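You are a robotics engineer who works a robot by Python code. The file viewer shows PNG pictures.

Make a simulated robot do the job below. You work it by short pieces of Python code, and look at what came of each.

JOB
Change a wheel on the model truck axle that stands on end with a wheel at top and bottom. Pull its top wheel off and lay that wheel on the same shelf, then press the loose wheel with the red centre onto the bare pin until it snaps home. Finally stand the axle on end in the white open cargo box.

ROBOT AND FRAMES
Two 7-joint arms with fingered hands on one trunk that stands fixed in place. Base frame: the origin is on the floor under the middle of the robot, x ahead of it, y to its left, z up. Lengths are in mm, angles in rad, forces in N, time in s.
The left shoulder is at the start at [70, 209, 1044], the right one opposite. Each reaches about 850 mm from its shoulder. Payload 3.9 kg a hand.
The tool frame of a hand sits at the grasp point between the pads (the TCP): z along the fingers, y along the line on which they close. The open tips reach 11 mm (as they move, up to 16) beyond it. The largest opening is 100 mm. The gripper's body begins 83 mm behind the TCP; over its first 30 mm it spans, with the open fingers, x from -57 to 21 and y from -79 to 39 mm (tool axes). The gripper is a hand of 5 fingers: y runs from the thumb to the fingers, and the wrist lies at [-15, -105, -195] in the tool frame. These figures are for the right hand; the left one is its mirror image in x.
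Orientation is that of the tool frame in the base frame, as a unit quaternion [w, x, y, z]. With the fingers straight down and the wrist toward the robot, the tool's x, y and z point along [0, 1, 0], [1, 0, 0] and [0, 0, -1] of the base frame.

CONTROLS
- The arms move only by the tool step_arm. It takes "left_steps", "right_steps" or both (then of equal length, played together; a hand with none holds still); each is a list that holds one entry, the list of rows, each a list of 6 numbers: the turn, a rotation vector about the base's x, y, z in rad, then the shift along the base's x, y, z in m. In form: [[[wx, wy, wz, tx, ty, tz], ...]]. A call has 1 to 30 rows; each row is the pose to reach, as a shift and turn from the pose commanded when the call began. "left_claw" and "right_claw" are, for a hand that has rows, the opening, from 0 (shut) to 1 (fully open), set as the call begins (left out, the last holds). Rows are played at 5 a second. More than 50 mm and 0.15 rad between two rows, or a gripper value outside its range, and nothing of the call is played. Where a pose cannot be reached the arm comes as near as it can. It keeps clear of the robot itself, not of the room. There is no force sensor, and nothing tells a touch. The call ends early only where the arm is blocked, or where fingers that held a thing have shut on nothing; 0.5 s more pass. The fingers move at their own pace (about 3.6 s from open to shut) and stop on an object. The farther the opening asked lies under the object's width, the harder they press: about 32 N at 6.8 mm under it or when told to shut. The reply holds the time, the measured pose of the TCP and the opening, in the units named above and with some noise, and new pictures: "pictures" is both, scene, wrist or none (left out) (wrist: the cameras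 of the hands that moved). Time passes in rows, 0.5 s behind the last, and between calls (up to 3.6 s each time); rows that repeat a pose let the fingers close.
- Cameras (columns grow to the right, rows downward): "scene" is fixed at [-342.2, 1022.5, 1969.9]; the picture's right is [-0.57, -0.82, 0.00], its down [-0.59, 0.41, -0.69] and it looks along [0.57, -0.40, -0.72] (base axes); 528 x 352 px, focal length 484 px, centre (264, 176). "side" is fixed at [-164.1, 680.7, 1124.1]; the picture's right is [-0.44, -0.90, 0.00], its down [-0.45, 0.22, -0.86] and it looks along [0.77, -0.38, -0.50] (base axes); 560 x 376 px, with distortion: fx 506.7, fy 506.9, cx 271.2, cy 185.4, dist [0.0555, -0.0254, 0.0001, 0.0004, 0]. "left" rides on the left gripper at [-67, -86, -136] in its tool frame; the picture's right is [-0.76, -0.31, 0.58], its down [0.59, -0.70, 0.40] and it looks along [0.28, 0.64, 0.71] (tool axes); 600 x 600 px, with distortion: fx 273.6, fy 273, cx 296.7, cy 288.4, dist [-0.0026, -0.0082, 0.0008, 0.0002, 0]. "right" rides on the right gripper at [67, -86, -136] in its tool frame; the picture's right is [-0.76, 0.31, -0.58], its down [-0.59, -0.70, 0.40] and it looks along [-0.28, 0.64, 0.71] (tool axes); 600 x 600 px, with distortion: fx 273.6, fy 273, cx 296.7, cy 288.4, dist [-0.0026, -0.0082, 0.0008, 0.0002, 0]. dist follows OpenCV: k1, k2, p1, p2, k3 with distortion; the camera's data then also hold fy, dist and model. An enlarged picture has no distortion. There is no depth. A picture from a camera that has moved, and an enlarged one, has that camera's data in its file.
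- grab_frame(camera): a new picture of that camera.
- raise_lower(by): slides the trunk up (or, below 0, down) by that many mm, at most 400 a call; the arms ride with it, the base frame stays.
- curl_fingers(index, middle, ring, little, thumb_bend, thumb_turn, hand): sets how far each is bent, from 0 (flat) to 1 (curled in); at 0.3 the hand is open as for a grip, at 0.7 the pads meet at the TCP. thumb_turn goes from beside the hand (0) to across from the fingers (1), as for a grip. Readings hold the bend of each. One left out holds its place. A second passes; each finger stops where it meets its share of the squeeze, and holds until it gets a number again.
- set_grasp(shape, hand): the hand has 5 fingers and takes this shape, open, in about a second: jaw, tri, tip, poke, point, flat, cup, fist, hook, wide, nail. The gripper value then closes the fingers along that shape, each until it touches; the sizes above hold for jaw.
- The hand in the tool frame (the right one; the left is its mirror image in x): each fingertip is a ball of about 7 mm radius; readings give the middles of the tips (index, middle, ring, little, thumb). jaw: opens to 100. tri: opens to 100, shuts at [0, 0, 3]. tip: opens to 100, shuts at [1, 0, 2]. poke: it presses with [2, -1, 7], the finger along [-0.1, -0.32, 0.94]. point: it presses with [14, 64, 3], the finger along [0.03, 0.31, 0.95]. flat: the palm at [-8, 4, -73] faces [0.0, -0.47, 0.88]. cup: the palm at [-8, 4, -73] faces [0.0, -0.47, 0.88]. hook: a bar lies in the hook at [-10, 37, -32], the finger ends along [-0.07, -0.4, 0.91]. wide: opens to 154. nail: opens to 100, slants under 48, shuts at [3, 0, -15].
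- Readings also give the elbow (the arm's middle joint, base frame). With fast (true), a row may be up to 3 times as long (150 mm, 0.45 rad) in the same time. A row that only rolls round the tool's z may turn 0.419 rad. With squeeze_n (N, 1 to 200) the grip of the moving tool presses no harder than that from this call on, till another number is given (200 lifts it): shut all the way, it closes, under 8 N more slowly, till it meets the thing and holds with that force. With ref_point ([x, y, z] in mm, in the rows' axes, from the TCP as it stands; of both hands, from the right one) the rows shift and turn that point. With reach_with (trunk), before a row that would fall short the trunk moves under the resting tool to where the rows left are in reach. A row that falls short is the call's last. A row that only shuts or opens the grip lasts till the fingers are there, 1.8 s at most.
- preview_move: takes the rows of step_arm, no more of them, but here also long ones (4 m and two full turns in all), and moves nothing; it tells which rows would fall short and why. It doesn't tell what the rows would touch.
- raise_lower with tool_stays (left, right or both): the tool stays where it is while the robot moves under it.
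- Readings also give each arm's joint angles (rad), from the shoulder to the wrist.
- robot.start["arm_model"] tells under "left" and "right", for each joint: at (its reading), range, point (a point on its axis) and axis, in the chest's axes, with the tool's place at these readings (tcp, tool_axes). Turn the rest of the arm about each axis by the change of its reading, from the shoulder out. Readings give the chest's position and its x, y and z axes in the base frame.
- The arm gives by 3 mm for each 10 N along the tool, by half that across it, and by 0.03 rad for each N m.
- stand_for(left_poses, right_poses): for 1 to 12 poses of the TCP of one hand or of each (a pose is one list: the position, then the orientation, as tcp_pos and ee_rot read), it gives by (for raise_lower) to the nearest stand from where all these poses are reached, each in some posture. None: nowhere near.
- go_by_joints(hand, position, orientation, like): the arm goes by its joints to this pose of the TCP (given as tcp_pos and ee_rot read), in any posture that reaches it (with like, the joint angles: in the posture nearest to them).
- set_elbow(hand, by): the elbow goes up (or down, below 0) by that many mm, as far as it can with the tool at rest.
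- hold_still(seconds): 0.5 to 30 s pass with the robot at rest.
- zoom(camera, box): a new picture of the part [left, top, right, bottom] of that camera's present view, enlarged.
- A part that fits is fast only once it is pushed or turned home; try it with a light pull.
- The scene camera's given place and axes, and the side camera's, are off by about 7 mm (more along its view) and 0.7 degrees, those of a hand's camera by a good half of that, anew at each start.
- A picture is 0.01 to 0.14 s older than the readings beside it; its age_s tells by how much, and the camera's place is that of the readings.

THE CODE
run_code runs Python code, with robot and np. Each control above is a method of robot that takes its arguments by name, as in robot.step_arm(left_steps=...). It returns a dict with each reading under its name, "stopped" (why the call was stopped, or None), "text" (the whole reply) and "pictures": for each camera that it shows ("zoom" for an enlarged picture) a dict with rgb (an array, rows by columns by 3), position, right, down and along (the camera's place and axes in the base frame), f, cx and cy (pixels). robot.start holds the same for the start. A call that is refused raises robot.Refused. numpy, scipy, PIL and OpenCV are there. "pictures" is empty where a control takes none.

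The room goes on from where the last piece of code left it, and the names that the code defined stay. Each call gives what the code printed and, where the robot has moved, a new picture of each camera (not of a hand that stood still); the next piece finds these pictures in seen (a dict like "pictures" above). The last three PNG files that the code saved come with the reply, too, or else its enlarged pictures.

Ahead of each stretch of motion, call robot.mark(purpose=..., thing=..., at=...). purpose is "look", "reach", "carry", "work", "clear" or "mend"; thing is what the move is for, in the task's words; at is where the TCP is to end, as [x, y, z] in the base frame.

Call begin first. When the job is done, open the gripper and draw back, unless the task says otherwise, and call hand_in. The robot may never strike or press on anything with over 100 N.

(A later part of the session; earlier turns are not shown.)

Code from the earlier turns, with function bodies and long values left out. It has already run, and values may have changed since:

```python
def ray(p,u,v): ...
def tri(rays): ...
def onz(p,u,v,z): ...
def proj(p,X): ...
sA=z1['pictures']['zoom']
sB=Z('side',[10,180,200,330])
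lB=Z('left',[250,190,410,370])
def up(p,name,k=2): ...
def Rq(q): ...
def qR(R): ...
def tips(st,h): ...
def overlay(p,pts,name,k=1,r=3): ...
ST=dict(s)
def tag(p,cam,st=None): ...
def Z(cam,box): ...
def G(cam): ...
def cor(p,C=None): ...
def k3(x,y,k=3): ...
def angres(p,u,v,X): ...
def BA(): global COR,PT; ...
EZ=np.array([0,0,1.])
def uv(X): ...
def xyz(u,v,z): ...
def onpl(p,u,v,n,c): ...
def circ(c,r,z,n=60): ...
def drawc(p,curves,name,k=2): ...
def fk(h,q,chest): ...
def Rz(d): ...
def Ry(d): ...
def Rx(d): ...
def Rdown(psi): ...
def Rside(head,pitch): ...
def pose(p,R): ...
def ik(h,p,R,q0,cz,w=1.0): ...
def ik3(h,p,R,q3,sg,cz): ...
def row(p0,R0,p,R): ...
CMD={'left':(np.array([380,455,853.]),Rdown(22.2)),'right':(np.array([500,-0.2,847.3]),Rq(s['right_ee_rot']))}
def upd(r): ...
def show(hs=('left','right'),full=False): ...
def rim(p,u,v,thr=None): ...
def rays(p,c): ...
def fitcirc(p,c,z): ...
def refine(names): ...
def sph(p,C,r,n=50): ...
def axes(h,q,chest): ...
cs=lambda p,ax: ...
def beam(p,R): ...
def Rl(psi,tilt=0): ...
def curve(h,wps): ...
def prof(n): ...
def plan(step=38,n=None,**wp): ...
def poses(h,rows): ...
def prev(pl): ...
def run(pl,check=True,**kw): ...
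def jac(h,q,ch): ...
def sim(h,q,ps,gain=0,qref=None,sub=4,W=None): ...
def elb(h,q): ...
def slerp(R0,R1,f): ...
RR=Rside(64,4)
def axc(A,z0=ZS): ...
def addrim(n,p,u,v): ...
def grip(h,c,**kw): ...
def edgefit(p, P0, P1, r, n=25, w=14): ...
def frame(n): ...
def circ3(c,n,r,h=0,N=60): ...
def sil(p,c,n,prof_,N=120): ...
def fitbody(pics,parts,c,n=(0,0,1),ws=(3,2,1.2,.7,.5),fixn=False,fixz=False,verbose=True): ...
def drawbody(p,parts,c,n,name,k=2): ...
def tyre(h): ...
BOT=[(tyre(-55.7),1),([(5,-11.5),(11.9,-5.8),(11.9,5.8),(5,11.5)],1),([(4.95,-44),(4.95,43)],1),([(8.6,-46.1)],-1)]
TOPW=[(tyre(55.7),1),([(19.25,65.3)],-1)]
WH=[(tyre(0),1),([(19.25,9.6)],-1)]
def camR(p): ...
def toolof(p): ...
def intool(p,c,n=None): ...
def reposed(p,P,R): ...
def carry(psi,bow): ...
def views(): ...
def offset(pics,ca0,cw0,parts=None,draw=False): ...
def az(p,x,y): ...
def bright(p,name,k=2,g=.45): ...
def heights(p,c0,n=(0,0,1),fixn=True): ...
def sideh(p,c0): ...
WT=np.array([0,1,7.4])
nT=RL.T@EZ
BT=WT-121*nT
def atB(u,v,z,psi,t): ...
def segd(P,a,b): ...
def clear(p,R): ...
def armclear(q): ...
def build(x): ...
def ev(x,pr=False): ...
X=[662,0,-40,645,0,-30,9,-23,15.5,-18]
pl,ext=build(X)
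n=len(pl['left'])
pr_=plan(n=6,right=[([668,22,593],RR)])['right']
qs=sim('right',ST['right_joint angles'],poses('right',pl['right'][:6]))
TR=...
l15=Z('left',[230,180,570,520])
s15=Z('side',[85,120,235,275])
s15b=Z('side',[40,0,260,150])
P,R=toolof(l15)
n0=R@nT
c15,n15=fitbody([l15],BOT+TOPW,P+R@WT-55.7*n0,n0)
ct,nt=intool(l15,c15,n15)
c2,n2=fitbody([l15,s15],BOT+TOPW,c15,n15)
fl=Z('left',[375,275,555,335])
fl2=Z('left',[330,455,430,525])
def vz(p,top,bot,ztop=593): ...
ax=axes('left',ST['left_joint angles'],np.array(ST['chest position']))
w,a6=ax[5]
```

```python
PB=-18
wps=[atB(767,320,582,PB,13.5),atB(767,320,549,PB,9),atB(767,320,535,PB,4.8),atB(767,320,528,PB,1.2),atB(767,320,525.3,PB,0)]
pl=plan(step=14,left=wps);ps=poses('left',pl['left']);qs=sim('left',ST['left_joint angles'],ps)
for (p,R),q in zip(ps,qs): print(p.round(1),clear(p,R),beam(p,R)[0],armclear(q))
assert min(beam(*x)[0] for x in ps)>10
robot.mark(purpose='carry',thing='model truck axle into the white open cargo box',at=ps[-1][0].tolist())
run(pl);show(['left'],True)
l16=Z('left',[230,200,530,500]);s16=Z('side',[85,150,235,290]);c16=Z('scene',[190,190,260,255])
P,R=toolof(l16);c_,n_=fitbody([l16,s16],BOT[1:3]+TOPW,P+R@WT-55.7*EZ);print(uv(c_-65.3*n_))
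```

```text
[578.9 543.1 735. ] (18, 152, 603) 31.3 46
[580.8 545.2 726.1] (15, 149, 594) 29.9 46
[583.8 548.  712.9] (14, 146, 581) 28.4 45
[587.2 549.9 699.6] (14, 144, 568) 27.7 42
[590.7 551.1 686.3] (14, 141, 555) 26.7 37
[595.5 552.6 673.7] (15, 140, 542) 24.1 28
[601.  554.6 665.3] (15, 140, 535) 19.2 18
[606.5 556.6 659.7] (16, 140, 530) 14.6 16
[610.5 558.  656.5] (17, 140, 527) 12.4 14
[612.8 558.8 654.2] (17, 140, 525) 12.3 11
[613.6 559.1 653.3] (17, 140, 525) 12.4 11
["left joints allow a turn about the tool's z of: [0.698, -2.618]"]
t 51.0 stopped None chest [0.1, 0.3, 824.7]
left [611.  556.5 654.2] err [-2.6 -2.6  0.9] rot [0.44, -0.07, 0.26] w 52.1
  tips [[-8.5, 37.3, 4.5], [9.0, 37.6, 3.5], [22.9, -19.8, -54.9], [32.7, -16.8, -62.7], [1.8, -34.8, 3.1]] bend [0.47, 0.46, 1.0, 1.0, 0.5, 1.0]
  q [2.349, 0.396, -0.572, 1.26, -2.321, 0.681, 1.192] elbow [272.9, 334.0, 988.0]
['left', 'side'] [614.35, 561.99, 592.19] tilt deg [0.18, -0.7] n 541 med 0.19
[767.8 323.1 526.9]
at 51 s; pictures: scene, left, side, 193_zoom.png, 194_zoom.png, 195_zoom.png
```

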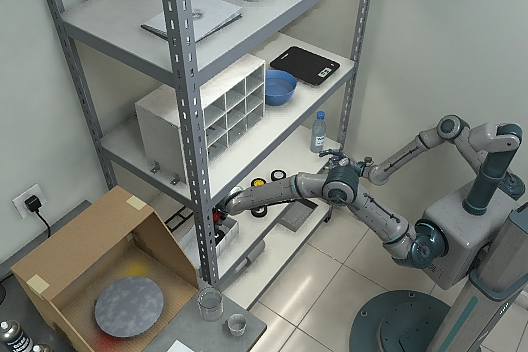

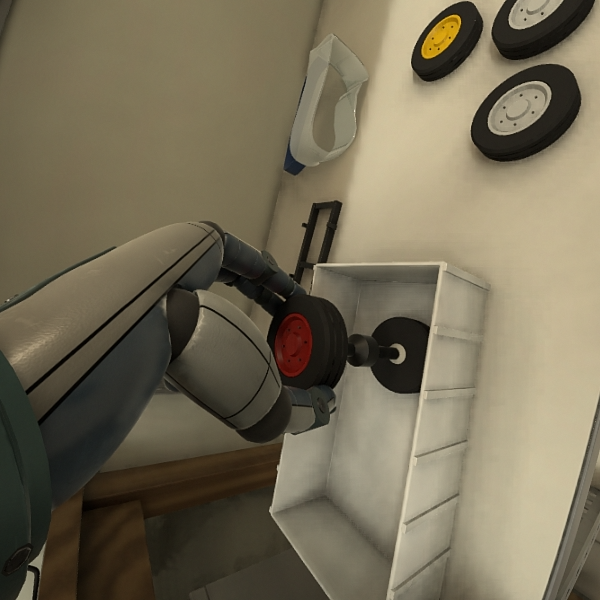

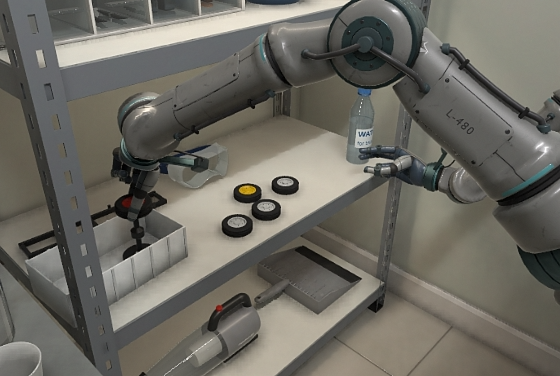

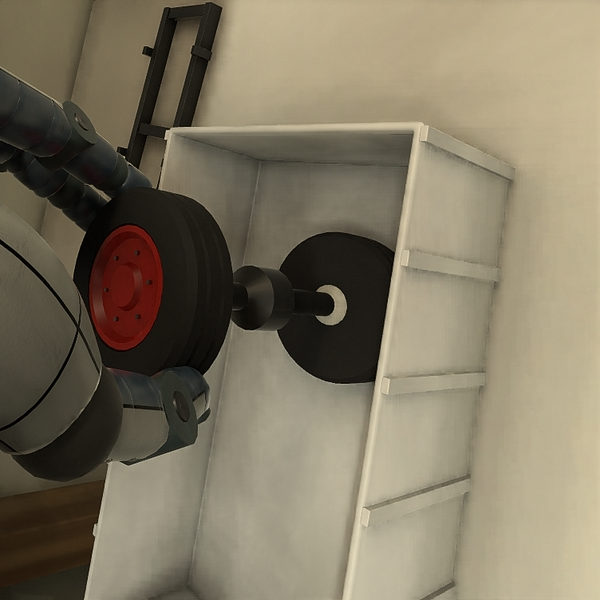

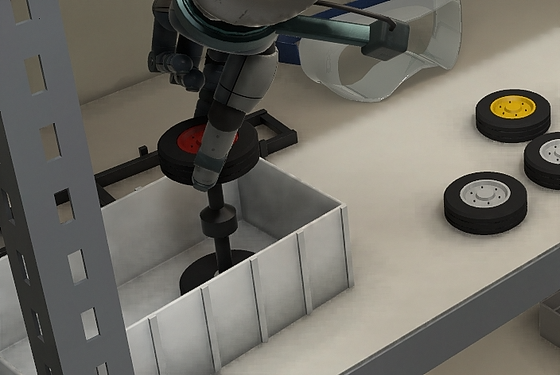

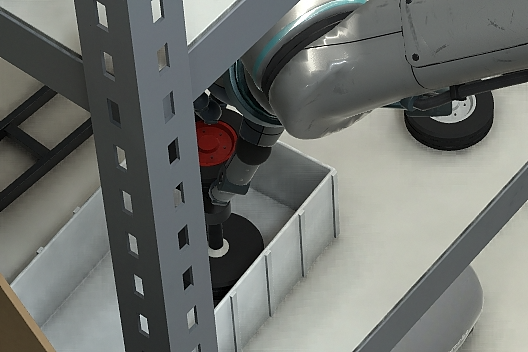

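```python
p0=CMD['left'][0].copy();AXB=c_[:2]
wps=[(p0+[0,0,13],Rl(PB,6.5)),(p0+xyz(-6,-6,32),Rl(PB,12.5)),(p0+xyz(-60,-40,42),Rl(PB,9)),(xyz(640,235,696),Rl(PB,3))]
pl=plan(step=24,left=wps);ps=poses('left',pl['left']);qs=sim('left',ST['left_joint angles'],ps)
TL=np.array([[-8,52,2],[8.6,52,3.7],[0,-53,3],[0,-55,-18],[23,-16,-37],[28,25,-22]]);cl=[]
for (p,R),q in zip(ps,qs):
    T=p+[-1.5,-1.5,0]+TL@R.T;d=np.hypot(np.maximum(np.hypot(*(T[:,:2]-AXB).T)-31.3,0),np.maximum(T[:,2]-657,0))-8;cl.append(d.min())
    print(p.round(),d.round(),beam(p,R)[0],armclear(q),np.round(q,2).tolist())
print(prev(pl)[:100])
assert min(cl)>5 and min(beam(*x)[0] for x in ps)>10 and 'every row' in prev(pl)
robot.mark(purpose='clear',thing='model truck axle',at=ps[-1][0].tolist())
grip('left',0.9);show(['left'])
assert ST['left_gripper_width']>82
run(pl);show(full=True)
l17=G('left');q=proj(cor(l17),[*AXB,600])[0];print(q)
l17=Z('left',[max(0,q[0]-80),max(0,q[1]-80),min(600,q[0]+80),min(600,q[1]+80)]);s17=Z('side',[90,175,200,285]);s17b=Z('side',[140,80,400,255])
```

```text
[614. 559. 655.] [13. 12. 15. 21. 33. 21.] 12.9 13 [2.36, 0.41, -0.56, 1.26, -2.31, 0.67, 1.17]
[614. 559. 661.] [14. 13. 14. 24. 38. 28.] 14.2 16 [2.42, 0.44, -0.53, 1.32, -2.27, 0.59, 1.1]
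[613. 558. 672.] [19. 21. 15. 29. 48. 41.] 17.0 17 [2.51, 0.5, -0.48, 1.39, -2.2, 0.47, 0.99]
[610. 551. 686.] [32. 34. 21. 39. 61. 57.] 21.2 28 [2.64, 0.57, -0.43, 1.49, -2.14, 0.34, 0.88]
[596. 533. 692.] [39. 39. 37. 55. 68. 62.] 25.1 37 [2.7, 0.54, -0.46, 1.59, -2.13, 0.32, 0.89]
[582. 516. 694.] [48. 44. 55. 73. 77. 65.] 33.9 48 [2.76, 0.49, -0.48, 1.67, -2.12, 0.3, 0.91]
[568. 498. 695.] [61. 53. 75. 91. 88. 71.] 45.0 59 [2.8, 0.45, -0.49, 1.76, -2.11, 0.29, 0.93]
[554. 479. 696.] [ 78.  67.  95. 110. 102.  81.] 56.9 71 [2.84, 0.39, -0.5, 1.83, -2.1, 0.28, 0.95]
[541. 461. 696.] [ 96.  84. 116. 130. 118.  95.] 68.7 82 [2.87, 0.33, -0.51, 1.9, -2.1, 0.29, 0.98]
[531. 447. 696.] [110.  97. 132. 145. 130. 106.] 77.0 89 [2.88, 0.28, -0.51, 1.95, -2.1, 0.3, 1.01]
[525. 439. 696.] [119. 105. 141. 154. 138. 113.] 81.9 93 [2.89, 0.25, -0.51, 1.97, -2.1, 0.31, 1.03]
[523. 437. 696.] [122. 108. 144. 157. 140. 116.] 83.5 95 [2.89, 0.24, -0.51, 1.98, -2.1, 0.32, 1.03]
every row is in reach
left fingertips at the last pose, as now bent (base frame): [[555.0, 417.0, 69
["left joints allow a turn about the tool's z of: [0.698, -2.618]"]
t 52.5 stopped None chest [0.2, 0.3, 824.7]
left [610.8 556.2 653.3] err [-2.8 -2.9  0. ] rot [-0.04, 0.17, 0.3] w 89.9
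  tips [[-8.6, 52.3, 0.8], [8.7, 51.6, 3.8], [23.2, -15.3, -41.9], [33.5, -16.4, -50.3], [-0.4, -52.8, 2.6]] bend [0.34, 0.34, 0.94, 0.96, 0.34, 0.98]
["left joints allow a turn about the tool's z of: [1.92, 0.0]"]
t 55.4 stopped None chest [0.4, 0.5, 823.4]
left [522.6 433.6 695.4] err [-0.9 -3.2 -0.6] rot [0.25, 0.16, 0.52] w 89.9
  tips [[-8.6, 52.3, 0.8], [8.7, 51.6, 3.8], [23.1, -17.0, -40.5], [32.8, -15.5, -49.3], [-0.4, -52.8, 2.6]] bend [0.34, 0.34, 0.94, 0.96, 0.34, 0.98]
  q [2.894, 0.237, -0.504, 1.991, -2.103, 0.298, 1.052] elbow [164.7, 290.6, 1086.0]
right [668.1  21.8 592.1] err [ 0.1 -0.2 -0.9] rot [-0.29, 0.03, 0.03] w 60.3
  tips [[8.8, 37.7, 3.5], [-9.6, 37.8, 3.9], [-23.9, -16.8, -41.3], [-32.9, -15.9, -49.0], [-0.2, -39.2, 2.9]] bend [0.45, 0.46, 0.94, 0.96, 0.46, 1.0]
  q [1.733, 0.319, 0.623, 1.552, -0.897, 1.11, 0.794] elbow [348.9, -280.9, 846.3]
[290.8 389.6]
at 55 s; pictures: scene, left, side, 203_zoom.png, 204_zoom.png, 205_zoom.png
```

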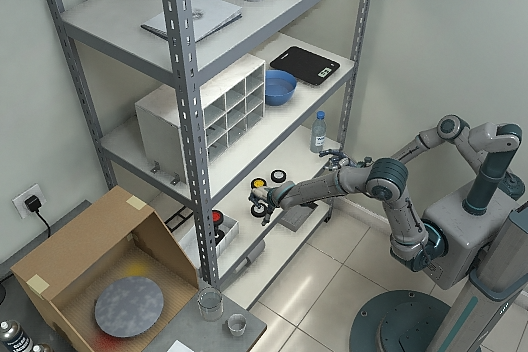

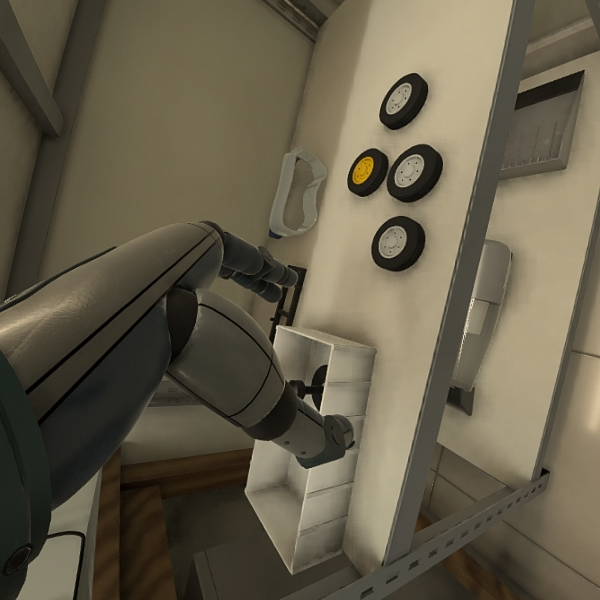

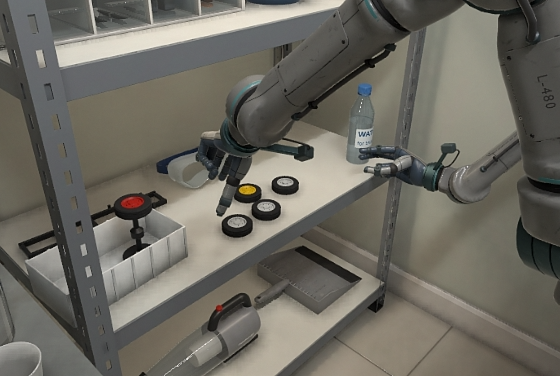

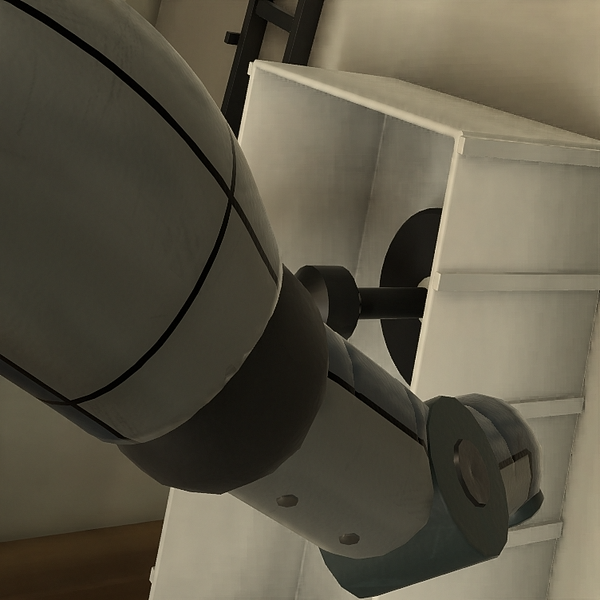

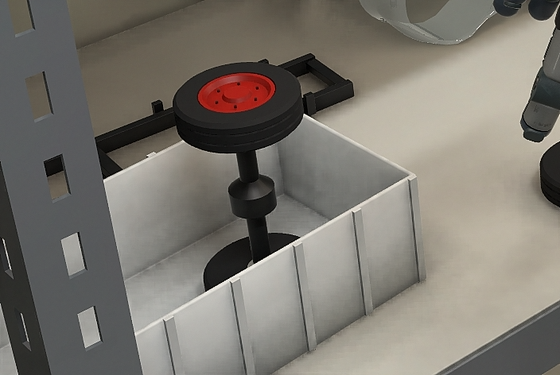

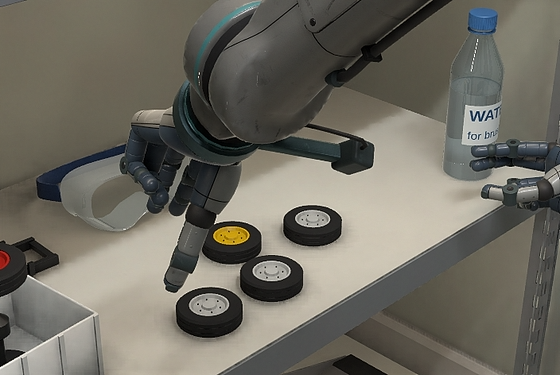

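```python
c17=Z('scene',[195,200,245,245])
ca,na=fitbody([s17,c17],BOT[1:3]+TOPW,[*AXB,591.3],fixz=True)
for p,c0 in((sA,PT['diff']),(s17,ca)):
    cb,_=fitbody([p],[BOT[1]],c0,fixn=True,fixz=True,verbose=False);cw,_=fitbody([p],WH,cb+[0,0,55.7],fixn=True,fixz=True,verbose=False)
    o=cor(p)['position'];d=cw-o;k=np.hypot(*(cb-o)[:2])/np.hypot(*d[:2]);print('wheel over hub',round((o+d*k)[2]-cb[2],2))
overlay(cor(G('side')),[PT[n] for n in('yel','g1','g2','bFR','bNR','bNL','bFL','cap','tab1','tab2')],'a.png',2)
```

```text
['side', 'scene'] [614.03, 562.52, 591.3] tilt deg [0.23, -0.04] n 533 med 0.26
wheel over hub 56.01
wheel over hub 55.83
at 55 s; pictures: a.png
```

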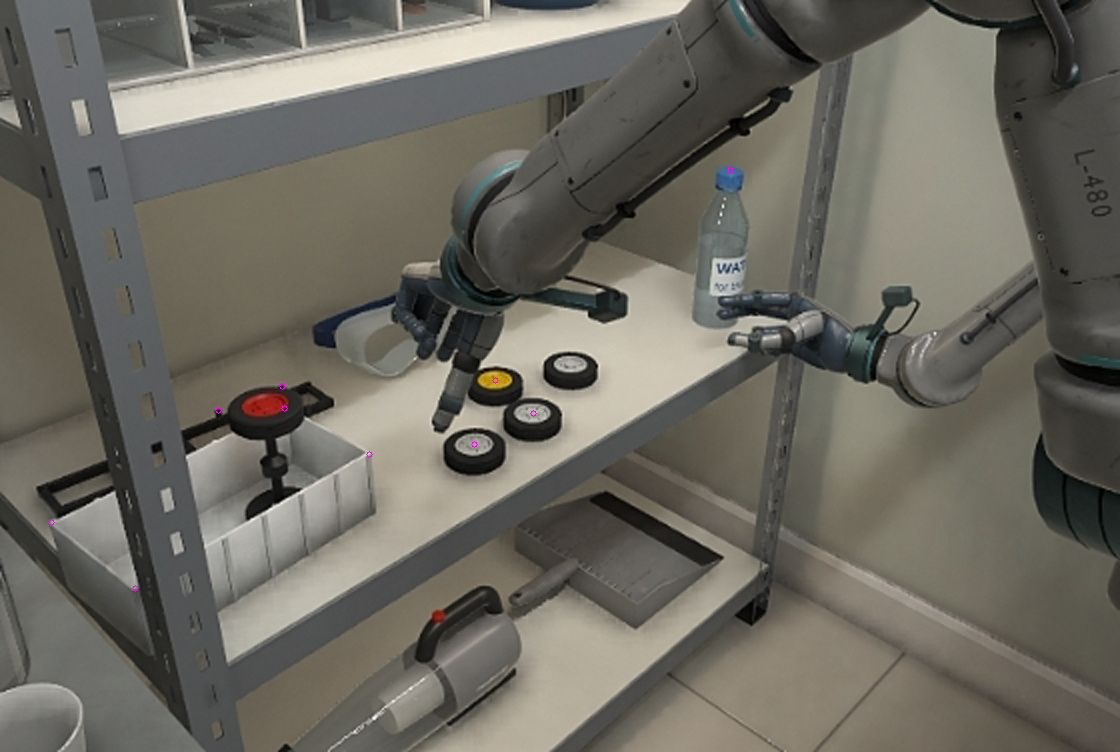

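Request:
hand_in()

```text
Handed in.
```

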